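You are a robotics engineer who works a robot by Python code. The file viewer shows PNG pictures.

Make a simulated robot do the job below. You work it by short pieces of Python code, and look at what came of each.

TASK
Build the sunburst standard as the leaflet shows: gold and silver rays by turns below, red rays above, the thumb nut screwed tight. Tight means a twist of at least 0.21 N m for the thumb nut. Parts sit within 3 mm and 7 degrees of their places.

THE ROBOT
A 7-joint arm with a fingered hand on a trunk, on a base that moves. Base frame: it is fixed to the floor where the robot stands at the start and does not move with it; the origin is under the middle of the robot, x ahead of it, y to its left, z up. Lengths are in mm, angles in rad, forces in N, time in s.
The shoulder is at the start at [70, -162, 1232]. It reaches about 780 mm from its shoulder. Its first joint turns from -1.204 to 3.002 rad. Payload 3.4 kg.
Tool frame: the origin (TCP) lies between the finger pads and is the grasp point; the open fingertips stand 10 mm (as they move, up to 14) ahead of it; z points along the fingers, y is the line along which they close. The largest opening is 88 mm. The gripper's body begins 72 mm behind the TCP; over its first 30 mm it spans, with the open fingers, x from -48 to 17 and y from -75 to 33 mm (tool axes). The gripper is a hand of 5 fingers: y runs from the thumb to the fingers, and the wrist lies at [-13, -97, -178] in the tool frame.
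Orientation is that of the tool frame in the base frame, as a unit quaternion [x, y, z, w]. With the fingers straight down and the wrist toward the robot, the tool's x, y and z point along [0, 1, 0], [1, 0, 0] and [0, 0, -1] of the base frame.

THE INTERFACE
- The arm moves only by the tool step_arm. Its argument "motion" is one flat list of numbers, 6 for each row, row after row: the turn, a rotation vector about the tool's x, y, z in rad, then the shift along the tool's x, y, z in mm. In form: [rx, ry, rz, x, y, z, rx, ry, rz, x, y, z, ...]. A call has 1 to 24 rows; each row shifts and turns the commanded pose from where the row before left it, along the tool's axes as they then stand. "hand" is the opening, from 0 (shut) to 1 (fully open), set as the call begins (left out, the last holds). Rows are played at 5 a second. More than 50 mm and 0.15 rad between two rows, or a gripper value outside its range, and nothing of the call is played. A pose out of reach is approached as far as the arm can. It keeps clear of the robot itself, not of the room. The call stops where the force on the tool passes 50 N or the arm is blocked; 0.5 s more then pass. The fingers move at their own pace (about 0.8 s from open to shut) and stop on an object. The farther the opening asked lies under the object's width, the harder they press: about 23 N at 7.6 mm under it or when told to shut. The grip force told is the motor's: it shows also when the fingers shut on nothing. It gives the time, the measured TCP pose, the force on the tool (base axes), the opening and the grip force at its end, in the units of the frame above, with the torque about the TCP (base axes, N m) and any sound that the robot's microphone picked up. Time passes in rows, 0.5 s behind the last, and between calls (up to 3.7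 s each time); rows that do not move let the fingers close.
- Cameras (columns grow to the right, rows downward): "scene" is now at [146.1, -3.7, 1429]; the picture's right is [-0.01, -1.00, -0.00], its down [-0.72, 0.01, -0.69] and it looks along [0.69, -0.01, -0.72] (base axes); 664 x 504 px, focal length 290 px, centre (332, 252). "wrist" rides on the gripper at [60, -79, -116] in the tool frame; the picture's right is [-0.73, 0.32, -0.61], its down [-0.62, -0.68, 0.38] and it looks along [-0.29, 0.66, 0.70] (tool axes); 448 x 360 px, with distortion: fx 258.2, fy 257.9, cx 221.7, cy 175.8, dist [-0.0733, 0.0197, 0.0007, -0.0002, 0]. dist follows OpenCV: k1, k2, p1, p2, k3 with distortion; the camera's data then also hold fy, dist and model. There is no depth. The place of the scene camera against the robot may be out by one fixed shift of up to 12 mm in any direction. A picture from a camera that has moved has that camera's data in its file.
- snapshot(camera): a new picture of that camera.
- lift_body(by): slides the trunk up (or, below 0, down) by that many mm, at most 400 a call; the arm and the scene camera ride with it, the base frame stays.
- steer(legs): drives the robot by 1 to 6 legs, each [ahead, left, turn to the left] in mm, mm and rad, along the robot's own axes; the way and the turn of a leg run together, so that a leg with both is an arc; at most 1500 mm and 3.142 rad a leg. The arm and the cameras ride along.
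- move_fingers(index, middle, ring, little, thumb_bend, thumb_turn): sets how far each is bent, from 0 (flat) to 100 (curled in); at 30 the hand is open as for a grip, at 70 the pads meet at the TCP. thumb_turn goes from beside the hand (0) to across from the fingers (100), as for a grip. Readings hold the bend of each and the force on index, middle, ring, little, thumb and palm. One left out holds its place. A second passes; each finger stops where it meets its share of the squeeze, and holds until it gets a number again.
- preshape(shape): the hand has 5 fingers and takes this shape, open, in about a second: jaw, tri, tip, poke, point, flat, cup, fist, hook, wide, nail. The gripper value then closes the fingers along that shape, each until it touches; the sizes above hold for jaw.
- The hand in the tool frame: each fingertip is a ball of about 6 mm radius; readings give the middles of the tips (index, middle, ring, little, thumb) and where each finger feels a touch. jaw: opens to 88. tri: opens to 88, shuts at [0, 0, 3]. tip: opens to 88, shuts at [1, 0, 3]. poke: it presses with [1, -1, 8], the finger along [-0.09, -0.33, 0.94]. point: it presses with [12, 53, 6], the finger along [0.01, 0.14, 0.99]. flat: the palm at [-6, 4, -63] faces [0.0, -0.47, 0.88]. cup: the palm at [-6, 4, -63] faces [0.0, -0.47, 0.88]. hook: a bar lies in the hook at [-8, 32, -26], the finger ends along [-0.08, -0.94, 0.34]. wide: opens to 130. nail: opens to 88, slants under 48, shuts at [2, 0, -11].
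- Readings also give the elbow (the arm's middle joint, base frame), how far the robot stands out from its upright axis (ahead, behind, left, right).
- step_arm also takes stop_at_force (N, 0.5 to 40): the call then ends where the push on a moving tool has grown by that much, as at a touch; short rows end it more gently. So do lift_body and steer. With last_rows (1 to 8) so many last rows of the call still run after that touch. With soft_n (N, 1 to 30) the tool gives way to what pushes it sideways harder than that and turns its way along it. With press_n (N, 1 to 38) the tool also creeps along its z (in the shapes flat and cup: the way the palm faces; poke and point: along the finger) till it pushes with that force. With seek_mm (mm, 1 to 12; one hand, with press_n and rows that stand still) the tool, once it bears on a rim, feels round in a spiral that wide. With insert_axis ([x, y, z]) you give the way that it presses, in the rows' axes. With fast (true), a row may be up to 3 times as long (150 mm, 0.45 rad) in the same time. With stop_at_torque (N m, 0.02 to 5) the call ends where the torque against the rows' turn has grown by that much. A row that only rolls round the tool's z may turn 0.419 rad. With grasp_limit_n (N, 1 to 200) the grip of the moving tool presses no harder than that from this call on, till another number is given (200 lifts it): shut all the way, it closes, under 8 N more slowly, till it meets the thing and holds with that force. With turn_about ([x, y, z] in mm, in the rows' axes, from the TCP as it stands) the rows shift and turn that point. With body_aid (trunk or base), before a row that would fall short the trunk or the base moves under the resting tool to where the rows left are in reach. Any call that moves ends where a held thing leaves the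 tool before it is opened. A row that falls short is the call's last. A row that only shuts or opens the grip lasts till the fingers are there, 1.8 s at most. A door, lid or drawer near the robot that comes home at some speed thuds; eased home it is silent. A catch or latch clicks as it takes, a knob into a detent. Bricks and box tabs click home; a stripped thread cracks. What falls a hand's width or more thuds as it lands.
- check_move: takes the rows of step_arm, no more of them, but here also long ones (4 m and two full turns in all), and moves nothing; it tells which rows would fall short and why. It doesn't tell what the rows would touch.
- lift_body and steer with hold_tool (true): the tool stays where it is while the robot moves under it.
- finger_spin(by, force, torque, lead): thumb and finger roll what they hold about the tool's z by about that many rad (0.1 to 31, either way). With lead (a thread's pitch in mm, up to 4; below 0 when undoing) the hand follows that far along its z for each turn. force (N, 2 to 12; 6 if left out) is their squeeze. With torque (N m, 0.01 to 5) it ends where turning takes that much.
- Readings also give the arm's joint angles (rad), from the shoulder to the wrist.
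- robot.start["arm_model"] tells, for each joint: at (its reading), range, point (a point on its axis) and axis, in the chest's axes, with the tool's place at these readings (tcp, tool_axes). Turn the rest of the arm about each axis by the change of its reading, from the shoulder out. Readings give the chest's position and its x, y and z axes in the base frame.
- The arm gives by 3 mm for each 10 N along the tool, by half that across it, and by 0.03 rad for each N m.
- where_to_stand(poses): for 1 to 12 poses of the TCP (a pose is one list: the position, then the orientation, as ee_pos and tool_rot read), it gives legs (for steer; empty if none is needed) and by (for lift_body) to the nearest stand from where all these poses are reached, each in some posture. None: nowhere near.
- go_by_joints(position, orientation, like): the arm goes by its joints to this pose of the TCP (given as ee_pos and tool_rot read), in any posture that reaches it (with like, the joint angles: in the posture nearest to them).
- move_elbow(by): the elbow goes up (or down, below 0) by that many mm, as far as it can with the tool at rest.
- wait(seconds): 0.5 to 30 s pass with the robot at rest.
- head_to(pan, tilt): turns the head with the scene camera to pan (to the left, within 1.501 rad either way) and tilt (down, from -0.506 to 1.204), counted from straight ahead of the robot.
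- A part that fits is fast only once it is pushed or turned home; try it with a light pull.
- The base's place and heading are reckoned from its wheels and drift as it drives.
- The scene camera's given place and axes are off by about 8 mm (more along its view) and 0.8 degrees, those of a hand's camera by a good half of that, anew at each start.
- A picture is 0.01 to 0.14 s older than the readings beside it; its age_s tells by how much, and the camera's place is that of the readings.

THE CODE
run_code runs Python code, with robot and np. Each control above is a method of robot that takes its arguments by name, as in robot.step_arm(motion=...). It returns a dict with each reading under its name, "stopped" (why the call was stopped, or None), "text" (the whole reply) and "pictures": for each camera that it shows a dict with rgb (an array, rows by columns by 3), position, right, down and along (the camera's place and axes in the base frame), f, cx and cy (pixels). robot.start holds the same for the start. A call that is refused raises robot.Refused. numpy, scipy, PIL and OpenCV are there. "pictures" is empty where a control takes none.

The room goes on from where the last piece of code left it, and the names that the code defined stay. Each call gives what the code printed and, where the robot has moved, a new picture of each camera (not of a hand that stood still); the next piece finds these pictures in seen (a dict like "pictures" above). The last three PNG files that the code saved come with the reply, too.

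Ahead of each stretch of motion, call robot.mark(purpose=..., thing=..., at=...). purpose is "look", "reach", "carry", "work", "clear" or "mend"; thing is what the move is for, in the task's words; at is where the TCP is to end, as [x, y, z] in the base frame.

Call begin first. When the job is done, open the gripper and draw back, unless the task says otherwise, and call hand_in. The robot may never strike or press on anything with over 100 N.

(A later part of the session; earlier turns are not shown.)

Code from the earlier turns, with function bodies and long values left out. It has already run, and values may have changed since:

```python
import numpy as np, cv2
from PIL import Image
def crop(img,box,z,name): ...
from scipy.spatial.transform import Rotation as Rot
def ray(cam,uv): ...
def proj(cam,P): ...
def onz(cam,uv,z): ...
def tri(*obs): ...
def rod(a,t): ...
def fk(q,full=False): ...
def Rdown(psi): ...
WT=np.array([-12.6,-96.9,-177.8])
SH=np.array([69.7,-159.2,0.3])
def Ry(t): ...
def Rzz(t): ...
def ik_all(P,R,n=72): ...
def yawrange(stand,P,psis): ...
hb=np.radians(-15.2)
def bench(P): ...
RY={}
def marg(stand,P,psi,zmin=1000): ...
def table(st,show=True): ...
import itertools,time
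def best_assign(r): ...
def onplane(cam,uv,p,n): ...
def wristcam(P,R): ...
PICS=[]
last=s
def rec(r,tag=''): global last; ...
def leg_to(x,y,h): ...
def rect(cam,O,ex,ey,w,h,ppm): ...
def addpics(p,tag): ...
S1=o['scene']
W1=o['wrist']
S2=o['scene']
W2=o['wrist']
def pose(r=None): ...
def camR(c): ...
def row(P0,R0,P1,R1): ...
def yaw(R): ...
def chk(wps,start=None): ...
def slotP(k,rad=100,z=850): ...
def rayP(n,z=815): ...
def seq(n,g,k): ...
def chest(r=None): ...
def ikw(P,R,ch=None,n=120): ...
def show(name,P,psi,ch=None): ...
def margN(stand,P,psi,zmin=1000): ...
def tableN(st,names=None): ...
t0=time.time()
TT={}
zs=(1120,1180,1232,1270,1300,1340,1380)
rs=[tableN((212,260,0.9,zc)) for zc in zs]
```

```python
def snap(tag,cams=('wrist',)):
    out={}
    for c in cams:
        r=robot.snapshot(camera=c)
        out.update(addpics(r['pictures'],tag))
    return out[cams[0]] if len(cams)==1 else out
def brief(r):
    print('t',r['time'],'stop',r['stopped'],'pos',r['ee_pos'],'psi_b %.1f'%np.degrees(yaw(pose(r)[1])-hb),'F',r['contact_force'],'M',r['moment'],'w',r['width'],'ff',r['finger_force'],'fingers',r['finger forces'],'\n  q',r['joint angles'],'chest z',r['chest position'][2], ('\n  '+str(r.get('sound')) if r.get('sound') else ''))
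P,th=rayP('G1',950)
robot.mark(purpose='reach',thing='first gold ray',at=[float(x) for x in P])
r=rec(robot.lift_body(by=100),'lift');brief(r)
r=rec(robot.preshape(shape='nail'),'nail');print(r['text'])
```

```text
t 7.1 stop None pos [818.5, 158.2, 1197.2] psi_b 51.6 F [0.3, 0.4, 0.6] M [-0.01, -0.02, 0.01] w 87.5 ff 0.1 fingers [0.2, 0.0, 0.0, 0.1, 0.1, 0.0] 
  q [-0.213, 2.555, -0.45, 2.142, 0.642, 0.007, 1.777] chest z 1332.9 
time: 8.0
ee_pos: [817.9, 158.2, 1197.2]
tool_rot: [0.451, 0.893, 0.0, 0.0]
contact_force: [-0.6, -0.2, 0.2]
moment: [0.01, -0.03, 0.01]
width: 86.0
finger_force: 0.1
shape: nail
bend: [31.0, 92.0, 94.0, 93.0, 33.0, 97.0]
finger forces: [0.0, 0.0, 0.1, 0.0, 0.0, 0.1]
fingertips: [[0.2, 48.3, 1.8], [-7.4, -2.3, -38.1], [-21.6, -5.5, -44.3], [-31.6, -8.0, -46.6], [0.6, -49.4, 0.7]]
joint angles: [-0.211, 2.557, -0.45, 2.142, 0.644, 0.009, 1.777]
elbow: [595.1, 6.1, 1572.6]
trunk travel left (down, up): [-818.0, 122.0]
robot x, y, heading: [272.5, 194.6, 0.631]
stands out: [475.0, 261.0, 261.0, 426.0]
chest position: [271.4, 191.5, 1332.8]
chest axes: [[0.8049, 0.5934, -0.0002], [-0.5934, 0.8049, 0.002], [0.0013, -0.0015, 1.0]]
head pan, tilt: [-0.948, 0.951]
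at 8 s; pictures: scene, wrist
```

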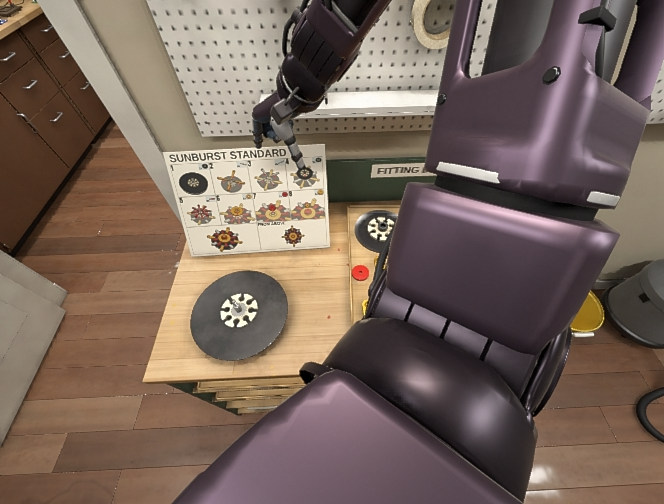

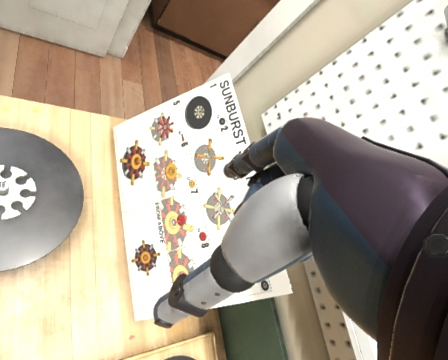

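```python
o=addpics(seen,'nail');S3=o['scene'];W3=o['wrist']
np.set_printoptions(precision=4,suppress=True)
for c in (W2,W3):print(c['position'],Rot.from_matrix(camR(c)).as_rotvec())
for c in (S2,S3):print(c['position'],Rot.from_matrix(camR(c)).as_rotvec())
for i in range(3):
    r=robot.snapshot(camera='wrist');c=r['pictures']['wrist'];print(c['position'],Rot.from_matrix(camR(c)).as_rotvec(),r.get('ee_pos'),r.get('tool_rot'),r.get('time'),r.get('joint angles'))
print(r['text'])
print(np.abs(c['rgb'].astype(int)-W3['rgb']).mean())
```

```text
[ 719.7  161.  1214.7] [-2.6079  0.4535 -1.0331]
[ 719.6  160.9 1313.6] [-2.6089  0.4542 -1.034 ]
[ 394.2  194.4 1415.9] [-1.5836  2.1779 -0.6946]
[ 394.3  194.3 1515.5] [-1.5834  2.178  -0.6947]
[ 719.6  160.9 1313.6] [-2.6089  0.4542 -1.034 ] None None None None
[ 719.6  160.9 1313.6] [-2.6089  0.4542 -1.034 ] None None None None
[ 719.6  160.9 1313.6] [-2.6089  0.4542 -1.034 ] None None None None
taken
2.9867249503968254
at 8 s; pictures: none, as the robot has not moved
```

```python
np.set_printoptions(precision=2,suppress=True)
print(chk(seq('G1','A',0)))
P,th=rayP('G1',815)
for dz in (0,60,150): show('G1A',P+[0,0,dz],th+np.pi/2)
P,th=slotP(0,z=840)
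for dz in (0,60): show('s0A',P+[0,0,dz],th+np.pi/2)
for n in ('G2','G3','G4'):
    P,th=rayP(n,815)
    q,m,el=ikw(P,Rdown(th-np.pi/2));ok=(q[:,2]<0)&(q[:,0]<2.2)&(q[:,1]>0.1)&(m>.1)
    print(n);print(np.c_[q,m,el[:,2]][ok][::2])
```

```text
('every row is in reach\nfingertips at the last pose, as now bent (base frame): [[858.0, 332.0, 849.0], [848.0, 281.0, 889.0], [860.0, 274.0, 896.0], [869.0, 269.0, 898.0], [826.0, 239.0, 850.0]]', [0, 1, 2, 3, 4])
G1A 88 
     U m=0.27 [ 2.7   1.79  2.24  1.66  1.03  0.3  -0.22] elz 1245
     U m=0.12 [ 2.85  1.77  2.06  1.66 -2.02 -0.34  2.86] elz 1247
     D m=0.85 [ 0.08  1.39 -1.53  1.66  1.26  0.41 -0.36] elz 1250
     D m=0.43 [-0.72  0.42  0.51  1.66  1.38 -0.98 -1.41] elz 1108
G1A 88 
     U m=0.22 [-0.93  1.6  -0.52  1.89  1.39  0.41 -0.46] elz 1308
     U m=0.22 [-0.93  1.6  -0.52  1.89 -1.76 -0.41  2.68] elz 1308
     D m=0.32 [-0.81  0.42  0.63  1.89 -1.78  1.09  1.89] elz 1126
     D m=0.32 [-0.81  0.42  0.63  1.89  1.36 -1.09 -1.25] elz 1126
G1A 88 
     U m=0.36 [-0.78  2.01 -0.91  2.16  1.55  0.75 -0.47] elz 1398
     U m=0.34 [ 1.17  2.   -2.22  2.16  2.38 -0.15 -1.58] elz 1358
     D m=0.36 [ 2.44  1.16  2.19  2.16  1.53  0.7  -0.47] elz 1400
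     D m=0.33 [ 2.36  1.13  2.24  2.16 -1.59 -0.75  2.67] elz 1398
s0A 86 
     D m=0.76 [ 0.99  0.82 -1.81  1.09 -0.94  0.23  2.23] elz 1200
     D m=1.05 [ 0.81  0.83 -1.44  1.09  1.79 -0.37 -0.7 ] elz 1176
s0A 86 
     D m=0.44 [ 0.37  0.68 -0.39  1.34 -2.05  0.95  2.56] elz 1112
     D m=1.00 [ 0.94  0.97 -1.51  1.34  1.56 -0.42 -0.37] elz 1215
G2
[[   1.14    1.05   -2.45    1.33   -1.72    0.94   -0.1     0.12 1241.54]
 [   1.05    1.1    -2.29    1.33   -1.79    1.01   -0.11    0.28 1236.26]
 [   0.94    1.13   -2.1     1.33   -1.85    1.08   -0.13    0.34 1229.96]
 [   0.81    1.16   -1.9     1.33   -1.92    1.14   -0.16    0.27 1222.7 ]
 [   0.66    1.17   -1.68    1.33   -1.99    1.21   -0.18    0.21 1214.58]
 [   0.51    1.17   -1.45    1.33   -2.06    1.27   -0.22    0.14 1205.66]]
G3
[[   0.61    1.29   -1.83    1.31    1.19   -0.96    2.9     0.1  1236.96]
 [   0.39    1.3    -1.53    1.31    1.13   -1.02    2.87    0.13 1230.98]
 [   0.18    1.29   -1.24    1.31    1.06   -1.08    2.83    0.17 1224.03]
 [  -0.01    1.26   -0.98    1.31    1.     -1.14    2.79    0.21 1216.2 ]
 [  -0.15    1.23   -0.76    1.31    0.94   -1.2     2.75    0.22 1207.57]
 [  -0.25    1.18   -0.58    1.31    0.88   -1.25    2.71    0.16 1198.24]
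 [  -0.32    1.13   -0.43    1.31    0.81   -1.3     2.66    0.11 1188.3 ]
 [   0.95    1.24   -2.33    1.31   -1.83    0.83   -0.19    0.24 1245.8 ]
 [   0.8     1.27   -2.1     1.31   -1.89    0.89   -0.21    0.47 1241.92]
 [   0.61    1.29   -1.83    1.31   -1.95    0.96   -0.24    0.45 1236.96]
 [   0.39    1.3    -1.53    1.31   -2.02    1.02   -0.27    0.39 1230.98]
 [   0.18    1.29   -1.24    1.31   -2.08    1.08   -0.31    0.33 1224.03]
 [  -0.01    1.26   -0.98    1.31   -2.14    1.14   -0.35    0.27 1216.2 ]
 [  -0.15    1.23   -0.76    1.31   -2.2     1.2    -0.39    0.22 1207.57]
 [  -0.25    1.18   -0.58    1.31   -2.27    1.25   -0.44    0.16 1198.24]
 [  -0.32    1.13   -0.43    1.31   -2.33    1.3    -0.48    0.11 1188.3 ]]
G4
[[  -0.88    1.2    -0.25    1.49    0.78   -1.03    2.88    0.12 1234.72]
 [  -0.91    1.13   -0.14    1.49    0.74   -1.08    2.82    0.19 1227.35]
 [  -0.93    1.07   -0.04    1.49    0.69   -1.13    2.75    0.22 1219.02]
 [   0.78    1.34   -2.44    1.49   -2.18    0.62    0.2     0.12 1254.5 ]
 [   0.53    1.39   -2.12    1.49   -2.19    0.68    0.13    0.44 1255.35]
 [   0.17    1.41   -1.68    1.49   -2.21    0.74    0.06    0.65 1254.95]
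 [  -0.23    1.4    -1.21    1.49   -2.23    0.8    -0.01    0.61 1253.3 ]
 [  -0.53    1.37   -0.83    1.49   -2.26    0.86   -0.07    0.55 1250.41]
 [  -0.72    1.32   -0.57    1.49   -2.29    0.92   -0.14    0.44 1246.32]
 [  -0.82    1.26   -0.38    1.49   -2.33    0.98   -0.2     0.33 1241.07]
 [  -0.88    1.2    -0.25    1.49   -2.37    1.03   -0.26    0.27 1234.72]
 [  -0.91    1.13   -0.14    1.49   -2.41    1.08   -0.33    0.24 1227.35]
 [  -0.93    1.07   -0.04    1.49   -2.45    1.13   -0.39    0.22 1219.02]]
at 8 s; pictures: scene, wrist
```

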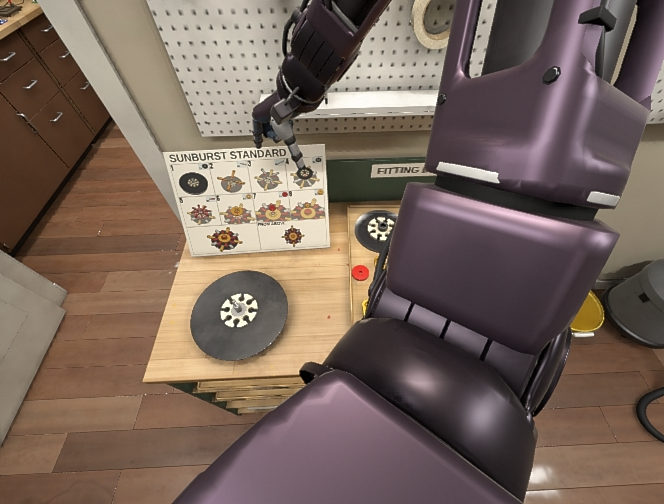

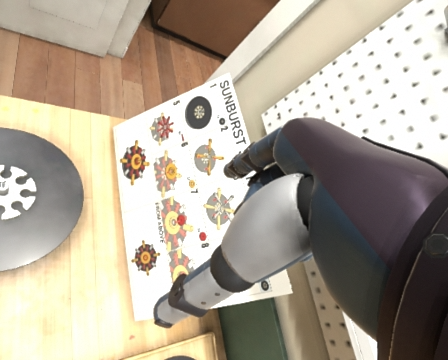

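```python
from scipy.interpolate import PchipInterpolator,CubicSpline
def tcam():
    ws=[c for c in PICS if c['cam']=='wrist' and c.get('ee_pos') is not None]
    seenk=set();ts=[];rs=[]
    for c in ws:
        k=tuple(c['ee_pos'])
        if k in seenk:continue
        seenk.add(k);P,R=pose(c);Rc=camR(c)
        ts.append(Rc.T@(P-c['position']));rs.append(Rc.T@R)
    return np.mean(ts,0),Rot.from_matrix(rs).mean().as_matrix(),np.std(ts,0),len(ts)
TC,RC,_,_=tcam();print(tcam())
def toolof(c):
    Rc=camR(c);return np.array(c['position'])+Rc@TC,Rc@RC
CMD=list(toolof(W3))
def mkrows(wps,vmax=42,wmax=0.135,ease=True,start=None,rnd=25):
    """wps: list of (P,R) ; smooth path from CMD through them (corners rounded)."""
    P0,R0=start or CMD
    Ps=[np.array(P0,float)];Rs=[R0]
    for w in wps: Ps.append(np.array(w[0],float));Rs.append(w[1] if np.ndim(w[1])==2 else Rdown(w[1]))
    # dense polyline, parameter = rows
    dP=[];dR=[];ss=[0]
    for i in range(len(Ps)-1):
        rv=Rot.from_matrix(Rs[i].T@Rs[i+1]).as_rotvec()
        ss.append(ss[-1]+max(np.linalg.norm(Ps[i+1]-Ps[i])/vmax,np.linalg.norm(rv)/wmax,1e-3))
    ss=np.array(ss);from scipy.spatial.transform import Slerp
    sl=Slerp(ss,Rot.from_matrix(Rs));T=ss[-1]
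    if ease and T>1.5:
        n=int(np.ceil(T+1.2));w=np.ones(n);w[0]=w[-1]=0.45
        if n>6:w[1]=w[-2]=0.9
        while T*w.max()/w.sum()>1.0:
            n+=1;w=np.ones(n);w[0]=w[-1]=0.45
            if n>6:w[1]=w[-2]=0.9
        t=np.r_[0,np.cumsum(w)]/w.sum()*T
    else:
        n=int(np.ceil(T-1e-6));t=np.linspace(0,T,n+1)
    t[-1]=T;t=np.clip(t,0,T);Pa=np.array(Ps)
    f=lambda x:np.stack([np.interp(x,ss,Pa[:,k]) for k in range(3)],-1)
    out=[]
    for x in t:
        h=min(rnd/vmax,x,T-x);out.append((f(np.linspace(x-h,x+h,7)).mean(0),sl(x).as_matrix()))
    rows=[row(*out[i],*out[i+1]) for i in range(len(out)-1)]
    return rows,out
def flat(rows):return [float(x) for r_ in rows for x in r_]
def go(wps,tag='',hand=None,check=True,vmax=42,wmax=0.135,ease=True,rnd=25,pad=0,**kw):
    rows,out=mkrows(wps,vmax,wmax,ease,rnd=rnd)
    if check:
        if len(rows)<=24:t=robot.check_move(motion=flat(rows))['text']
        else:
            idx=np.unique(np.linspace(0,len(out)-1,25).round().astype(int))
            t=robot.check_move(motion=flat([row(*out[a],*out[b]) for a,b in zip(idx[:-1],idx[1:])]))['text']
        if not t.startswith('every row'):print('NOT MOVED',t);return None
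    rows=rows+[[0]*6]*pad;out=out+[out[-1]]*pad
    for i in range(0,len(rows),24):
        a=dict(kw)
        if hand is not None and i==0:a['hand']=float(hand)
        r=rec(robot.step_arm(motion=flat(rows[i:i+24]),**a),tag)
        if r['stopped']:
            print('STOPPED',r['stopped']);break
    CMD[:]=out[-1]
    c=[c for c in PICS if c['cam']=='wrist'][-1]
    brief(r)
    if r['pictures'].get('wrist') is not None:
        P,R=toolof(c);print('  true',P,'err',P-out[-1][0],'rot mrad',1e3*Rot.from_matrix(R@out[-1][1].T).as_rotvec())
    return r
P,th=rayP('G1',815)
robot.mark(purpose='reach',thing='first gold ray',at=[float(x) for x in P])
r=go([(P+[40,35,150],th+np.pi/2-0.15)],'g1 hover1',hand=40/88);print(r['text'])
```

```text
(array([ -2.  ,  29.49, 148.54]), array([[-0.73,  0.32, -0.61],
       [-0.62, -0.68,  0.38],
       [-0.29,  0.66,  0.7 ]]), array([0.56, 0.37, 0.59]), 4)
t 11.0 stop None pos [661.9, 52.0, 965.5] psi_b 79.1 F [0.0, -0.5, 0.1] M [-0.01, 0.0, 0.01] w 40.5 ff 0.1 fingers [0.0, 0.0, 0.1, 0.0, 0.0, 0.0] 
  q [0.92, 1.845, -1.974, 2.19, -0.346, -0.084, 1.403] chest z 1331.1 
time: 11.0
ee_pos: [661.9, 52.0, 965.5]
tool_rot: [0.226, 0.974, 0.002, -0.002]
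contact_force: [0.0, -0.5, 0.1]
moment: [-0.01, 0.0, 0.01]
width: 40.5
finger_force: 0.1
shape: nail
bend: [60.0, 93.0, 95.0, 96.0, 38.0, 100.0]
finger forces: [0.0, 0.0, 0.1, 0.0, 0.0, 0.0]
fingertips: [[1.7, 25.6, -10.9], [-8.2, -3.5, -38.7], [-21.0, -5.5, -46.1], [-30.6, -7.0, -51.8], [-0.7, -26.9, -10.7]]
joint angles: [0.92, 1.845, -1.974, 2.19, -0.346, -0.084, 1.403]
elbow: [562.7, -171.4, 1357.9]
joints allow a turn about the tool's z of: [1.222, -3.142]
trunk travel left (down, up): [-818.0, 122.0]
robot x, y, heading: [272.5, 194.6, 0.631]
stands out: [284.0, 261.0, 261.0, 533.0]
chest position: [272.1, 190.5, 1331.1]
chest axes: [[0.8049, 0.5934, 0.0005], [-0.5934, 0.8049, 0.0025], [0.001, -0.0023, 1.0]]
head pan, tilt: [-0.948, 0.951]
at 11 s; pictures: scene, wrist
```

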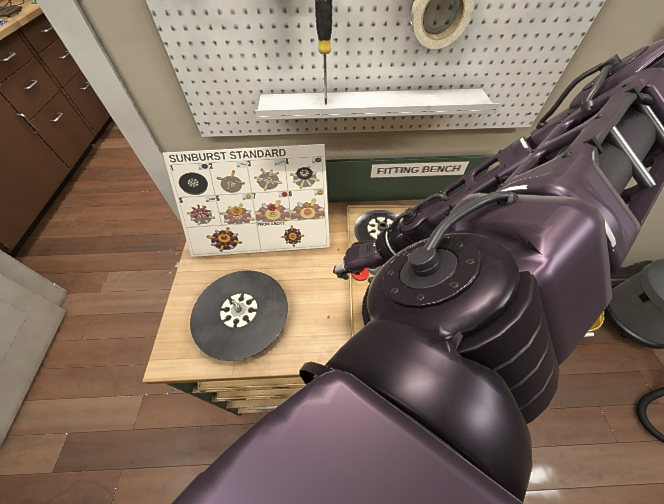

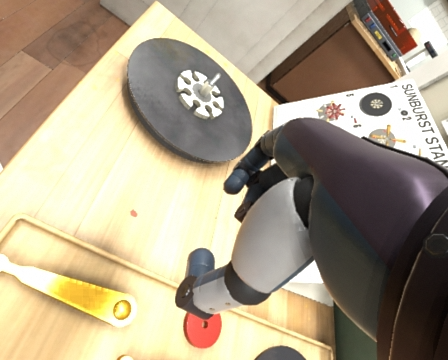

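```python
def snap(tag,cam='wrist',n=4):
    cs=[robot.snapshot(camera=cam)['pictures'][cam] for _ in range(n)]
    c=dict(cs[-1]);c['rgb']=np.clip(np.mean([x['rgb'] for x in cs],0)+.5,0,255).astype(np.uint8)
    return addpics({cam:c},tag)[cam]
print(last['pictures'].keys())
W4=snap('g1 hover1');S4=snap('g1 hover1','scene')
print(toolof(W4),CMD)
crop(W4['rgb'],(120,30,260,170),8,'a.png')
crop(W4['rgb'],(0,200,260,360),5,'b.png')
crop(W2['rgb'],(0,80,110,270),6,'c.png')
```

```text
dict_keys([])
(array([663.13,  51.39, 964.06]), array([[-0.9 ,  0.44, -0.  ],
       [ 0.44,  0.9 ,  0.  ],
       [ 0.  ,  0.  , -1.  ]])) [array([663.73,  51.87, 965.  ]), array([[-0.9 ,  0.44,  0.  ],
       [ 0.44,  0.9 ,  0.  ],
       [-0.  ,  0.  , -1.  ]])]
at 11 s; pictures: a.png, b.png, c.png
```

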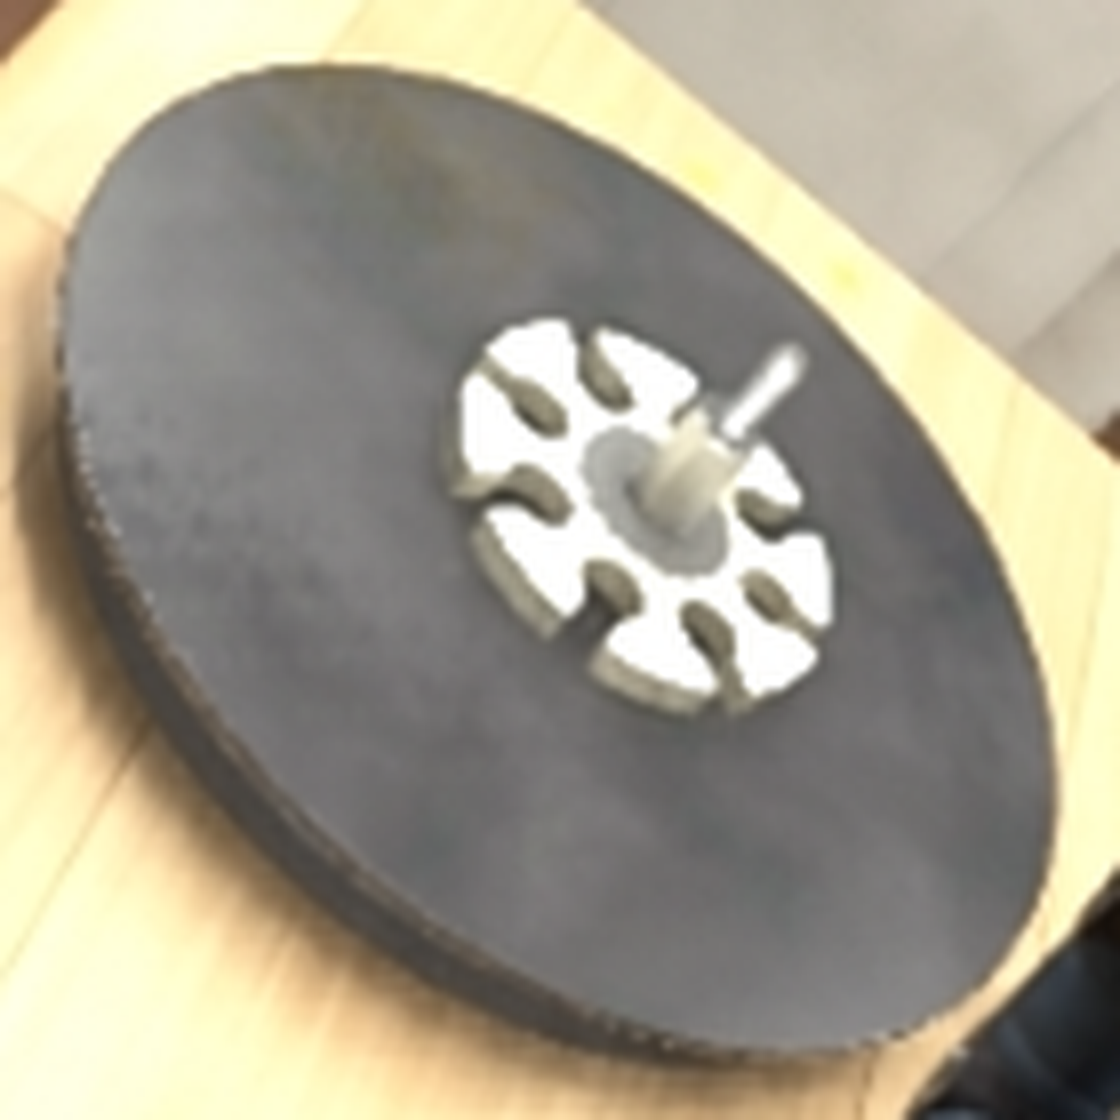

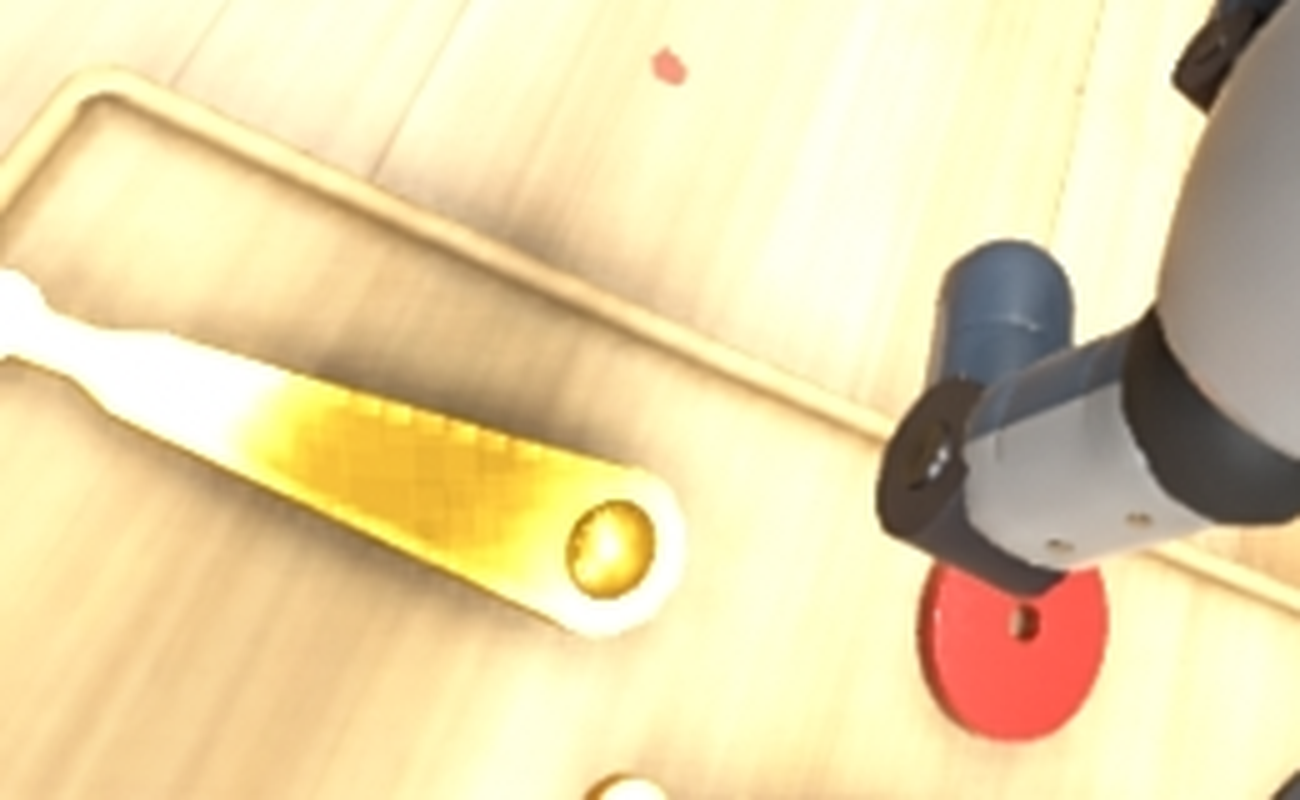

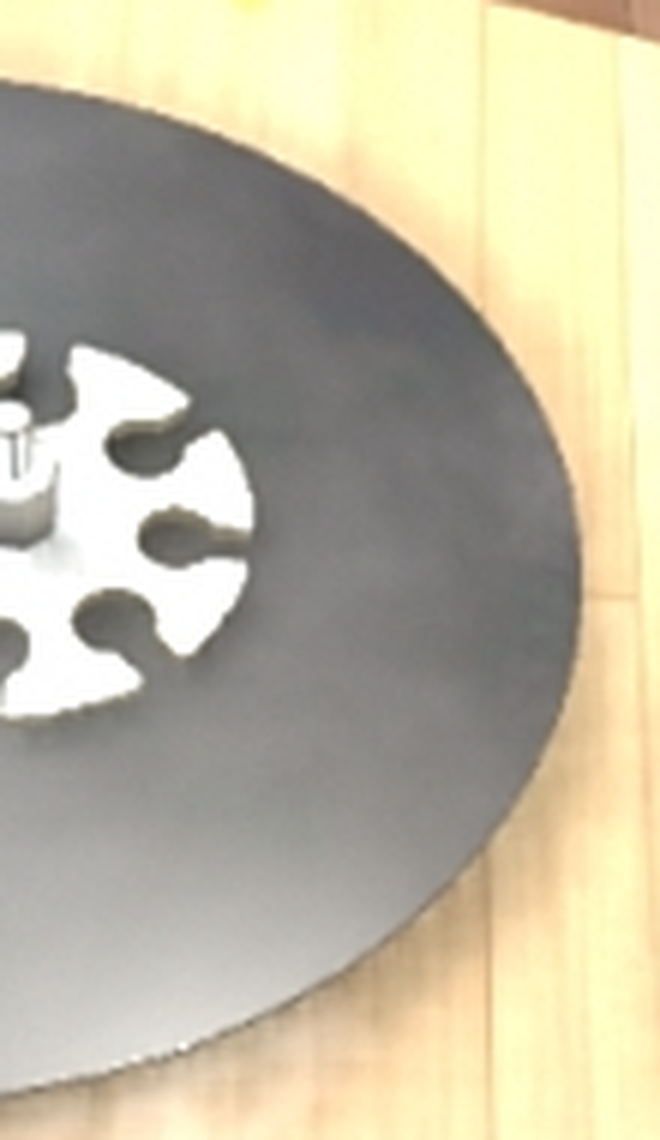

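```python
from scipy.optimize import least_squares
from scipy.ndimage import map_coordinates,gaussian_filter1d
PR=dict(wx=0.,wy=0.,wz=0.,wa=0.,wb=0.,wc=0.,sx=0.,sy=0.,sz=0.,sa=0.,sb=0.,sc=0.)
def cc(c,p=None):
    """corrected camera"""
    p=p or PR;k='w' if c['cam']=='wrist' else 's'
    if '_R' not in c:c['_R']=camR(c)
    R=c['_R'];pos=np.array(c['position'])+R@np.array([p[k+'x'],p[k+'y'],p[k+'z']])
    R=R@Rot.from_rotvec(1e-3*np.array([p[k+'a'],p[k+'b'],p[k+'c']])).as_matrix()
    st=c.get('stand')
    if st:
        M=Rzz(1e-3*p[st+'t']);pos=M@(pos-[750,150,0])+[750+p[st+'x'],150+p[st+'y'],0];R=M@R
    d={kk:c[kk] for kk in ('f','fy','cx','cy','dist','rgb') if kk in c}
    d.update(position=pos,right=R[:,0],down=R[:,1],along=R[:,2]);return d
W0=PICS[1];S0=PICS[0]
for c in (W0,S0):c['stand']='o0'
for c in (W1,S1):c['stand']='o1'
for st in ('o0','o1'):
    for a in 'xyt':PR[st+a]=0.
print(tri((W2,(175/6,80+535/6-0.5)),(W4,(120+765/8-.5,30+597/8-.5))))
print(tri((W2,(15/6-.5,80+415/6-0.5)),(W4,(120+793/8-.5,30+355/8-.5))))
print(tri((W1,(14,268.3)),(W4,(668/5-.5,200+67/5-.5))))
def topview(c,ctr,z,half,ppm,ang=0):
    ex=Rzz(ang)@np.array([0,-1.,0]);ey=Rzz(ang)@np.array([-1.,0,0])
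    return rect(cc(c),np.array([ctr[0],ctr[1],z])-half*ex-half*ey,ex,ey,2*half,2*half,ppm)
ims=[topview(c,(760,320),850,70,4) for c in (W1,W2,W3,W4,S1,S4)]
Image.fromarray(np.vstack([np.hstack(ims[:3]),np.hstack(ims[3:])])).save('a.png')
```

```text
(array([780.74, 332.59, 807.3 ]), [1.5914662389222516, 1.5914662389222518])
(array([751.41, 342.38, 857.63]), [1.3578257147904136, 1.357825714790278])
(array([677.88, 124.27, 761.55]), [1.0126507284120743, 1.012650728411992])
at 11 s; pictures: a.png
```

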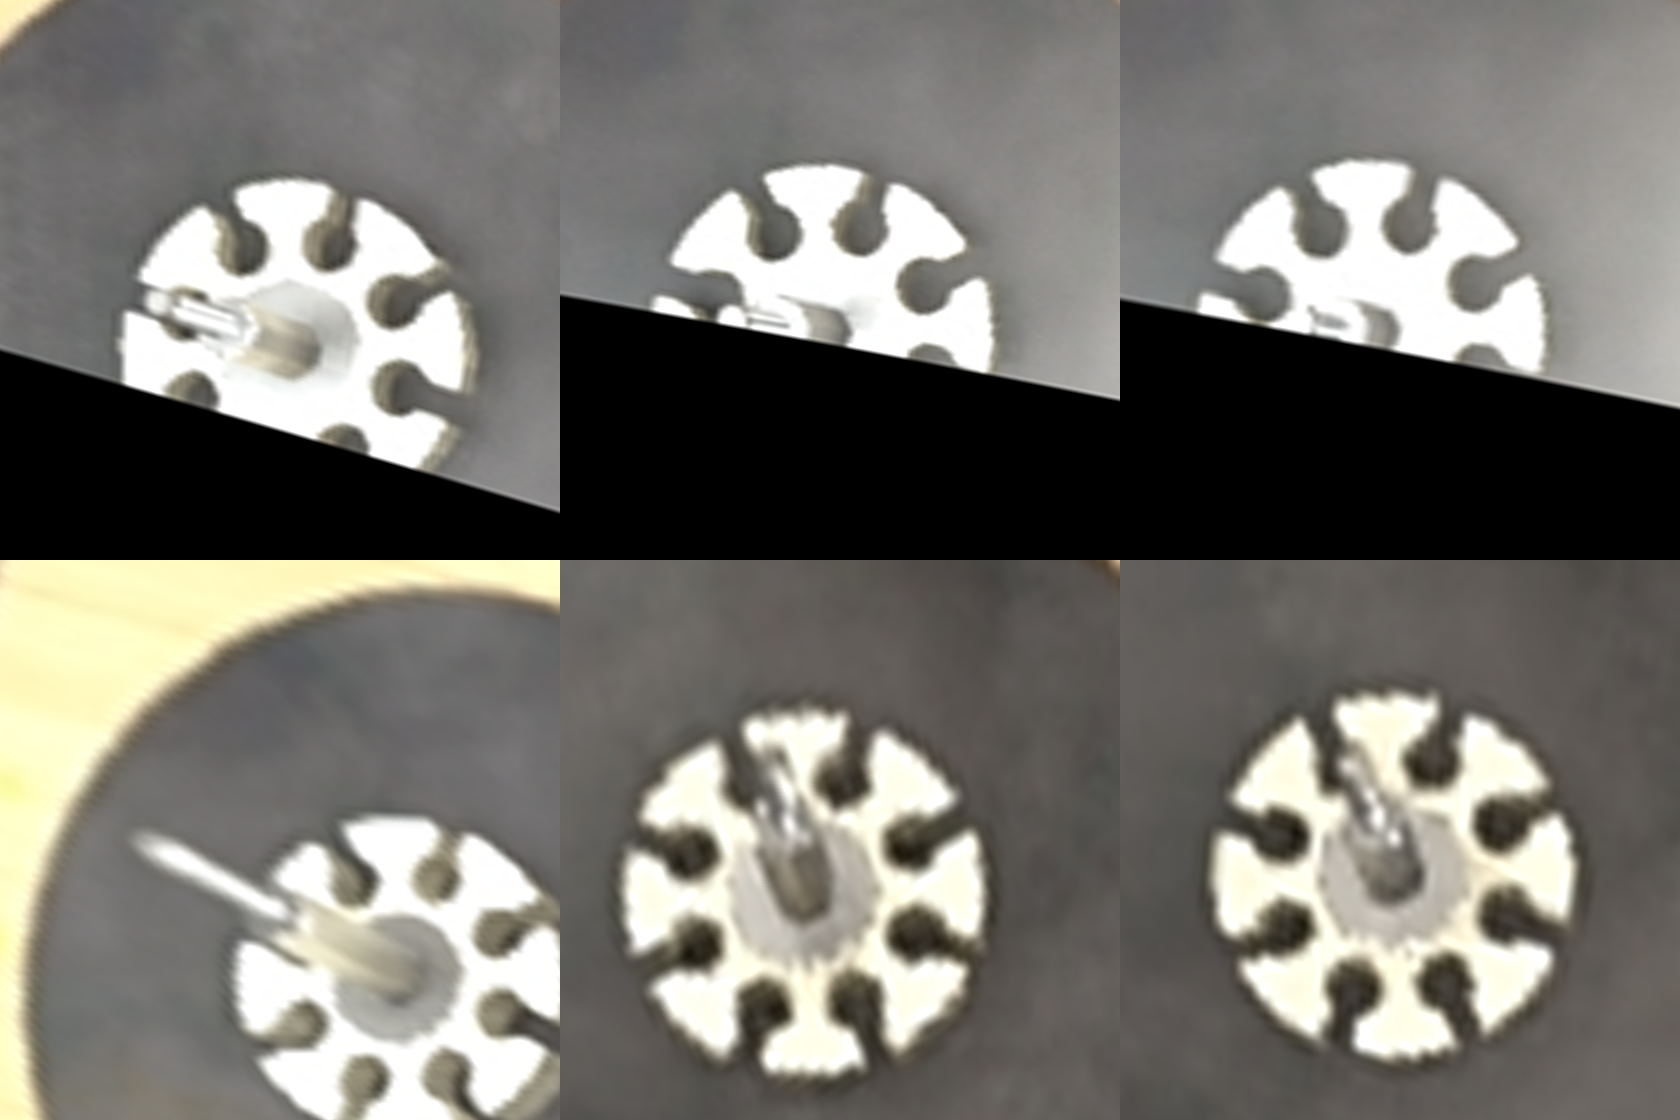

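```python
def tv2px(c,xy,ctr=(760,320),z=850,half=70,ppm=4):
    return proj(cc(c),np.array([ctr[0]+half-xy[1]/ppm,ctr[1]+half-xy[0]/ppm,z]))[0]
def blob(c,uv,f,r=6):
    im=c['rgb'].astype(float);x,y=int(round(uv[0])),int(round(uv[1]))
    x0,y0=max(0,x-r),max(0,y-r);w=f(im[y0:y+r+1,x0:x+r+1]);w=np.clip(w-(w.max()+np.median(w))/2,0,None)
    Y,X=np.mgrid[:w.shape[0],:w.shape[1]];return np.array([x0+(w*X).sum()/w.sum(),y0+(w*Y).sum()/w.sum()])
red=lambda a:a[...,0]-a[...,1]
dark=lambda a:-a.sum(-1)
OBS={}
OBS['hub']=[(c,tv2px(c,xy)) for c,xy in ((W1,(294,348)),(W2,(260,328)),(W3,(245,328)),(W4,(400,418)),(S1,(245,335)),(S4,(273,315)))]+[(S0,(165+431/8-.5,205+297/8-.5))]
OBS['speck']=[(c,blob(c,uv,red,4)) for c,uv in ((W1,(14,268)),(W4,(133,213)),(S0,(291,268)),(S1,(457,372)),(S2,(328,300)),(S4,(329,317)))]
OBS['washer']=[(W0,(247/4-.5,77/4-.5)),(W4,(1022/5-.5,200+622/5-.5)),(S0,(290+265/6-.5,185+338/6-.5)),(W1,(124,311)),(S1,(526.5,360.5)),(S2,(363,252))]
OBS['corner']=[(S0,(128,277)),(S1,(280,293)),(S2,(117,372)),(S4,(143,381)),(W4,(157.5,1))]
OBS['nut']=[(S0,(290+968/6-.5,185+320/6-.5)),(W0,(789/4-.5,540/4-.5))]
OBS['r5']=[(S0,(290+978/6-.5,185+860/6-.5)),(W0,(313/4-.5,865/4-.5))]
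OBS['r3']=[(S0,(290+603/6-.5,185+762/6-.5)),(W0,(72/4-.5,547/4-.5))]
OBS['s1']=[(S0,(290+435/6-.5,185+493/6-.5)),(W0,(222/4-.5,275/4-.5)),(S1,(567,430))]
OBS['l1']=[(c,blob(c,uv,lambda a:a.sum(-1),3)) for c,uv in ((S0,(219,139)),(S1,(420,175)),(S2,(177,151)),(S4,(193,183)),(W1,(214,28)),(W2,(230,81)),(W3,(198,112)),(W4,(376,103)))]
OBS['labove']=[(S0,(287.3,201)),(S1,(473,273)),(S2,(289,212.5)),(S4,(293,236.5)),(W1,(171.5,178.5)),(W2,(169.5,248)),(W3,(146,258))]
def ba(OBS,free,prior):
    names=list(OBS);X0=np.array([tri(*[(cc(c),uv) for c,uv in OBS[n]])[0] for n in names])
    def f(x):
        p=dict(PR);p.update(zip(free,x[:len(free)]));X=x[len(free):].reshape(-1,3);r=[];cache={}
        for n,Xn in zip(names,X):
            for c,uv in OBS[n]:
                if id(c) not in cache:cache[id(c)]=cc(c,p)
                r+=list((proj(cache[id(c)],Xn)[0]-uv)/0.5)
        return np.r_[r,[p[k]/prior[k] for k in free]]
    so=least_squares(f,np.r_[[PR[k] for k in free],X0.ravel()],loss='soft_l1')
    PR.update(zip(free,so.x[:len(free)]));X=so.x[len(free):].reshape(-1,3)
    for n,Xn in zip(names,X):print(n,Xn,[np.round(proj(cc(c),Xn)[0]-uv,1).tolist() for c,uv in OBS[n]])
    return dict(zip(names,X))
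PRI=dict(wx=3,wy=3,wz=4,wa=6,wb=6,wc=6,sx=8,sy=8,sz=10,sa=10,sb=10,sc=10,o0x=8,o0y=8,o0t=15,o1x=3,o1y=3,o1t=5)
X=ba(OBS,list(PRI),PRI);print({k:round(float(v),1) for k,v in PR.items()})
```

```text
hub [756.61 334.51 813.49] [[-0.1, -0.4], [0.1, 0.3], [0.2, 0.1], [0.1, -0.1], [-0.2, -0.3], [0.1, 0.4], [0.3, 0.2]]
speck [681.54 116.27 778.29] [[0.2, 0.4], [0.2, -0.3], [0.2, 0.0], [-0.2, 0.0], [-0.0, 0.2], [0.1, 0.0]]
washer [779.25  -9.17 789.9 ] [[0.1, -0.1], [-0.0, 0.1], [0.2, 0.2], [-0.1, 0.1], [-0.0, -0.3], [-0.2, 0.1]]
corner [663.77 582.67 771.87] [[-0.0, -1.2], [-0.2, -0.3], [0.3, -0.5], [-0.2, 0.6], [-1.6, 0.1]]
nut [ 787.71 -372.61  791.48] [[0.0, -0.1], [-0.1, 0.1]]
r5 [ 480.33 -289.94  789.56] [[0.2, 0.4], [0.0, -0.3]]
r3 [ 526.13 -147.15  789.74] [[0.1, 0.5], [0.1, -0.2]]
s1 [670.72 -88.75 790.77] [[0.3, 0.9], [-0.0, -0.2], [0.0, -0.2]]
l1 [1074.78  370.3   976.58] [[-1.9, 0.0], [-0.7, -0.6], [0.8, -0.9], [0.2, 0.2], [-0.6, 0.2], [-1.4, -0.9], [2.2, 0.5], [0.3, 0.3]]
labove [940.89 147.49 823.97] [[-0.2, -0.2], [0.7, 0.3], [-0.6, 0.5], [-0.5, -0.7], [0.3, 0.9], [0.0, 0.3], [-0.4, -1.3]]
{'wx': 5.4, 'wy': 1.5, 'wz': 2.0, 'wa': -2.4, 'wb': 3.6, 'wc': -8.5, 'sx': 2.1, 'sy': 6.4, 'sz': 3.4, 'sa': -8.8, 'sb': -8.6, 'sc': -0.9, 'o0x': -3.1, 'o0y': -0.6, 'o0t': -2.4, 'o1x': 0.5, 'o1y': 0.5, 'o1t': 2.5}
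at 11 s; pictures: none, as the robot has not moved
```

```python
PR.update(hx=756.6,hy=334.5,hz=813.5,ha=np.degrees(hb)-3,Ro=48.,Rk=32.,rk=7.5,hw=4.,pz=807.,Rp=125.,pb=795.,bw=0.,bs=0.)
def hub_outline(p,pre='h',skip=(),n=1):
    """returns pts (N,3), outward normals (N,3) of the white top face"""
    pts=[];nr=[];Ro,Rk,rk,hw=p['Ro'],p['Rk'],p['rk'],p['hw']
    for k in range(8):
        a=np.radians(p[pre+'a']+45*k);M=Rzz(a)[:2,:2];q=[];m=[]
        t=np.radians(np.linspace(9,36,6*n));c_=np.c_[np.cos(t),np.sin(t)];q.append(Ro*c_);m.append(c_)
        if k not in skip:
            t=np.radians(np.linspace(55,305,12*n));c_=np.c_[np.cos(t),np.sin(t)];q.append([Rk,0]+rk*c_);m.append(-c_)
            x=np.linspace(Rk+rk+1.5,Ro-2.5,2*n)
            for sg in (1,-1):q.append(np.c_[x,np.full(len(x),sg*hw)]);m.append(np.tile([0,-sg],(len(x),1)))
        pts.append(np.vstack(q)@M.T);nr.append(np.vstack(m)@M.T)
    pts=np.vstack(pts)+[p[pre+'x'],p[pre+'y']];nr=np.vstack(nr)
    return np.c_[pts,np.full(len(pts),p[pre+'z'])],np.c_[nr,np.zeros(len(nr))]
def circ(x,y,z,R,n=72):
    t=np.linspace(0,2*np.pi,n,endpoint=False);c_=np.c_[np.cos(t),np.sin(t),np.zeros(n)];return [x,y,z]+R*c_,c_
def sil(pts,nr,campos,zb):
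    """silhouette of a prism: near side uses the bottom edge"""
    near=((campos-pts)*nr).sum(1)>0;pts=pts.copy();pts[near,2]=zb;return pts,nr
def find_edges(cam,pts,nr,chan,w,gmin,accept=None):
    uv=proj(cam,pts);tg=np.cross([0,0,1.],nr);t2=proj(cam,pts+.3*tg)-uv;n2=np.c_[t2[:,1],-t2[:,0]];n2/=np.linalg.norm(n2,axis=1)[:,None]
    n2*=np.sign(((proj(cam,pts+.3*nr)-uv)*n2).sum(1))[:,None]
    H,W=chan.shape;ss=np.arange(-w-1.5,w+1.51,.25);S=uv[:,None]+ss[None,:,None]*n2[:,None]
    ok=(S[...,0].min(1)>0)&(S[...,0].max(1)<W-1)&(S[...,1].min(1)>0)&(S[...,1].max(1)<H-1)&(((pts-cam['position'])@cam['along'])>30)
    v=map_coordinates(chan,[S[...,1],S[...,0]],order=1,mode='nearest');g=-gaussian_filter1d(v,2.0,axis=1,order=1)*4
    gi=g[:,6:-6];i=gi.argmax(1)+6;j=np.arange(len(i));a,b,c_=g[j,i-1],g[j,i],g[j,i+1]
    d=ss[i]+.25*np.clip((a-c_)/(2*(a-2*b+c_)-1e-9),-1,1);ok&=(b>gmin)&(b>=a)&(b>=c_)
    e=uv+d[:,None]*n2
    if accept is not None:
        sm=lambda q:np.stack([map_coordinates(cam['rgb'][...,k].astype(float),[q[:,1],q[:,0]],order=1,mode='nearest') for k in range(3)],1)
        ok&=accept(sm(e-1.5*n2),sm(e+1.5*n2),e)
    return e,n2,ok
gray=lambda c:c['rgb'].astype(float).mean(-1)
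class Term:
    def __init__(s_,c,fn,chan,gmin=15,accept=None,sig=0.3,bias=None,name=''):s_.__dict__.update(locals())
    def upd(s_,p,w):
        cam=cc(s_.c,p);pts,nr=s_.fn(p,cam);s_.e,s_.n,s_.ok=find_edges(cam,pts,nr,s_.chan,w,s_.gmin,s_.accept);s_.cam0=cam
    def res(s_,p,cam=None):
        cam=cam or cc(s_.c,p);pts,_=s_.fn(p,s_.cam0)
        return ((proj(cam,pts[s_.ok])-s_.e[s_.ok])*s_.n[s_.ok]).sum(1)+(p[s_.bias] if s_.bias else 0)
def fit(terms,free,prior={},ws=(2,1.2,1),p=None,verbose=True,extra=None):
    p=p if p is not None else PR
    for w in ws:
        for t in terms:t.upd(p,w)
        def f(x):
            q=dict(p);q.update(zip(free,x));cache={};r=[]
            for t in terms:
                if id(t.c) not in cache:cache[id(t.c)]=cc(t.c,q)
                r.append(t.res(q,cache[id(t.c)])/t.sig)
            r=np.concatenate(r);r=np.sign(r)*np.sqrt(np.log1p(r*r))
            pr=[(q[k]-(v[0] if isinstance(v,tuple) else 0))/(v[1] if isinstance(v,tuple) else v) for k,v in prior.items() if k in free]
            return np.r_[r,pr,extra(q) if extra else []]
        x0=np.array([p[k] for k in free],float)
        so=least_squares(lambda d:f(x0+d-10),np.full(len(free),10.),diff_step=1e-4,max_nfev=15);p.update(zip(free,x0+so.x-10))
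    sd=np.sqrt(np.diag(np.linalg.pinv(so.jac.T@so.jac)))
    if verbose:
        print(' '.join('%s=%.2f(%.2f)'%(k,p[k],s_) for k,s_ in zip(free,sd)))
        if verbose>1 or len(terms)<14:print('  ',' | '.join('%s %s n%d %.2f'%(t.name,t.c['tag'],t.ok.sum(),1.48*np.median(np.abs(t.res(p))) if t.ok.any() else 0) for t in terms))
    return p
def hubterm(c,pre='h',skip=()):
    return Term(c,lambda p,cam:hub_outline(p,pre,skip),gray(c),20,lambda i,o,e:(i.min(1)>170)&(o.mean(1)<175),bias='bw' if c['cam']=='wrist' else 'bs',name='hub')
def plateterm(c):
    def fn(p,cam):return sil(*circ(p['hx'],p['hy'],p['pz'],p['Rp']),cam['position'],p['pb'])
    return Term(c,fn,-c['rgb'][...,0].astype(float),12,lambda i,o,e:(o[:,0]-o[:,2]>35)&(i[:,0]-i[:,2]<35),sig=0.5,name='plate')
def overlay(c,sets,box,z,name=None,p=None):
    x0,y0,x1,y1=box;im=np.array(Image.fromarray(c['rgb'][y0:y1,x0:x1]).resize(((x1-x0)*z,(y1-y0)*z),Image.BICUBIC));cam=cc(c,p)
    for pts,col in sets:
        for u,v in proj(cam,pts):
            if np.isfinite(u) and abs(u)<3000 and abs(v)<3000:cv2.circle(im,(int(((u-x0+.5)*z-.5)*16),int(((v-y0+.5)*z-.5)*16)),24,col,-1,cv2.LINE_AA,4)
    if name:Image.fromarray(im).save(name)
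    return im
def ptres(p):
    r=[]
    for n in ('speck','washer','nut','r5','r3','s1','labove'):
        cams=[(cc(c,p),uv) for c,uv in OBS[n]];Xn=tri(*cams)[0]
        for c,uv in cams:r+=list((proj(c,Xn)[0]-uv)/0.5)
    return r
VW=[W1,W2,W3,W4,S0,S1,S2,S4]
T=[hubterm(c) for c in VW]
fit(T,['hx','hy','hz','ha','Ro','Rk','rk','hw'],ws=(1.5,1.5,1))
T2=[plateterm(c) for c in VW]
fit(T2,['pz','Rp','pb'],ws=(5,3,1.5))
fit(T+T2,['hx','hy','hz','ha','Ro','Rk','rk','hw','pz','Rp','pb','bw','bs']+list(PRI),dict(PRI,bw=.3,bs=.3),ws=(1.2,1),extra=ptres,verbose=2)
overlay(W4,[(hub_outline(PR)[0],(255,0,0)),(circ(PR['hx'],PR['hy'],PR['pz'],PR['Rp'])[0],(0,255,0))],(120,30,260,170),8,'a.png')
Image.fromarray(topview(W0,(700,-180),790,300,2.2,hb)).save('b.png')
```

```text
hx=755.75(0.06) hy=333.56(0.06) hz=814.72(0.11) ha=-19.12(0.07) Ro=46.42(0.05) Rk=30.74(0.07) rk=7.33(0.04) hw=4.12(0.07)
   hub drive1 n121 0.21 | hub drive2 n85 0.64 | hub nail n91 0.80 | hub g1 hover1 n165 0.54 | hub start n145 0.38 | hub drive1 n169 0.21 | hub drive2 n167 0.65 | hub g1 hover1 n171 0.46
pz=805.67(0.23) Rp=123.28(0.12) pb=795.24(0.53)
   plate drive1 n32 0.21 | plate drive2 n37 0.42 | plate nail n33 0.73 | plate g1 hover1 n57 0.53 | plate start n72 0.57 | plate drive1 n71 0.32 | plate drive2 n67 0.85 | plate g1 hover1 n66 0.79
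hx=755.77(0.28) hy=335.22(0.48) hz=813.53(3.21) ha=-18.83(0.06) Ro=45.79(0.11) Rk=31.02(0.06) rk=8.39(0.10) hw=4.99(0.11) pz=805.05(3.21) Rp=123.67(0.12) pb=793.95(3.27) bw=0.56(0.06) bs=0.36(0.04) wx=6.42(2.00) wy=4.47(1.06) wz=4.64(2.23) wa=7.82(0.87) wb=-0.24(0.84) wc=-5.91(0.64) sx=-0.11(0.81) sy=11.20(2.12) sz=4.08(2.37) sa=-2.71(1.00) sb=-8.57(1.08) sc=-8.54(0.82) o0x=-3.62(0.71) o0y=-1.67(0.34) o0t=-9.78(2.38) o1x=-1.01(0.27) o1y=-0.20(0.10) o1t=-1.91(1.29)
   hub drive1 n121 0.13 | hub drive2 n88 0.17 | hub nail n90 0.14 | hub g1 hover1 n166 0.15 | hub start n143 0.21 | hub drive1 n171 0.16 | hub drive2 n172 0.16 | hub g1 hover1 n172 0.14 | plate drive1 n31 0.22 | plate drive2 n37 0.22 | plate nail n35 0.24 | plate g1 hover1 n52 0.25 | plate start n62 0.24 | plate drive1 n71 0.21 | plate drive2 n69 0.18 | plate g1 hover1 n67 0.24
at 11 s; pictures: a.png, b.png
```

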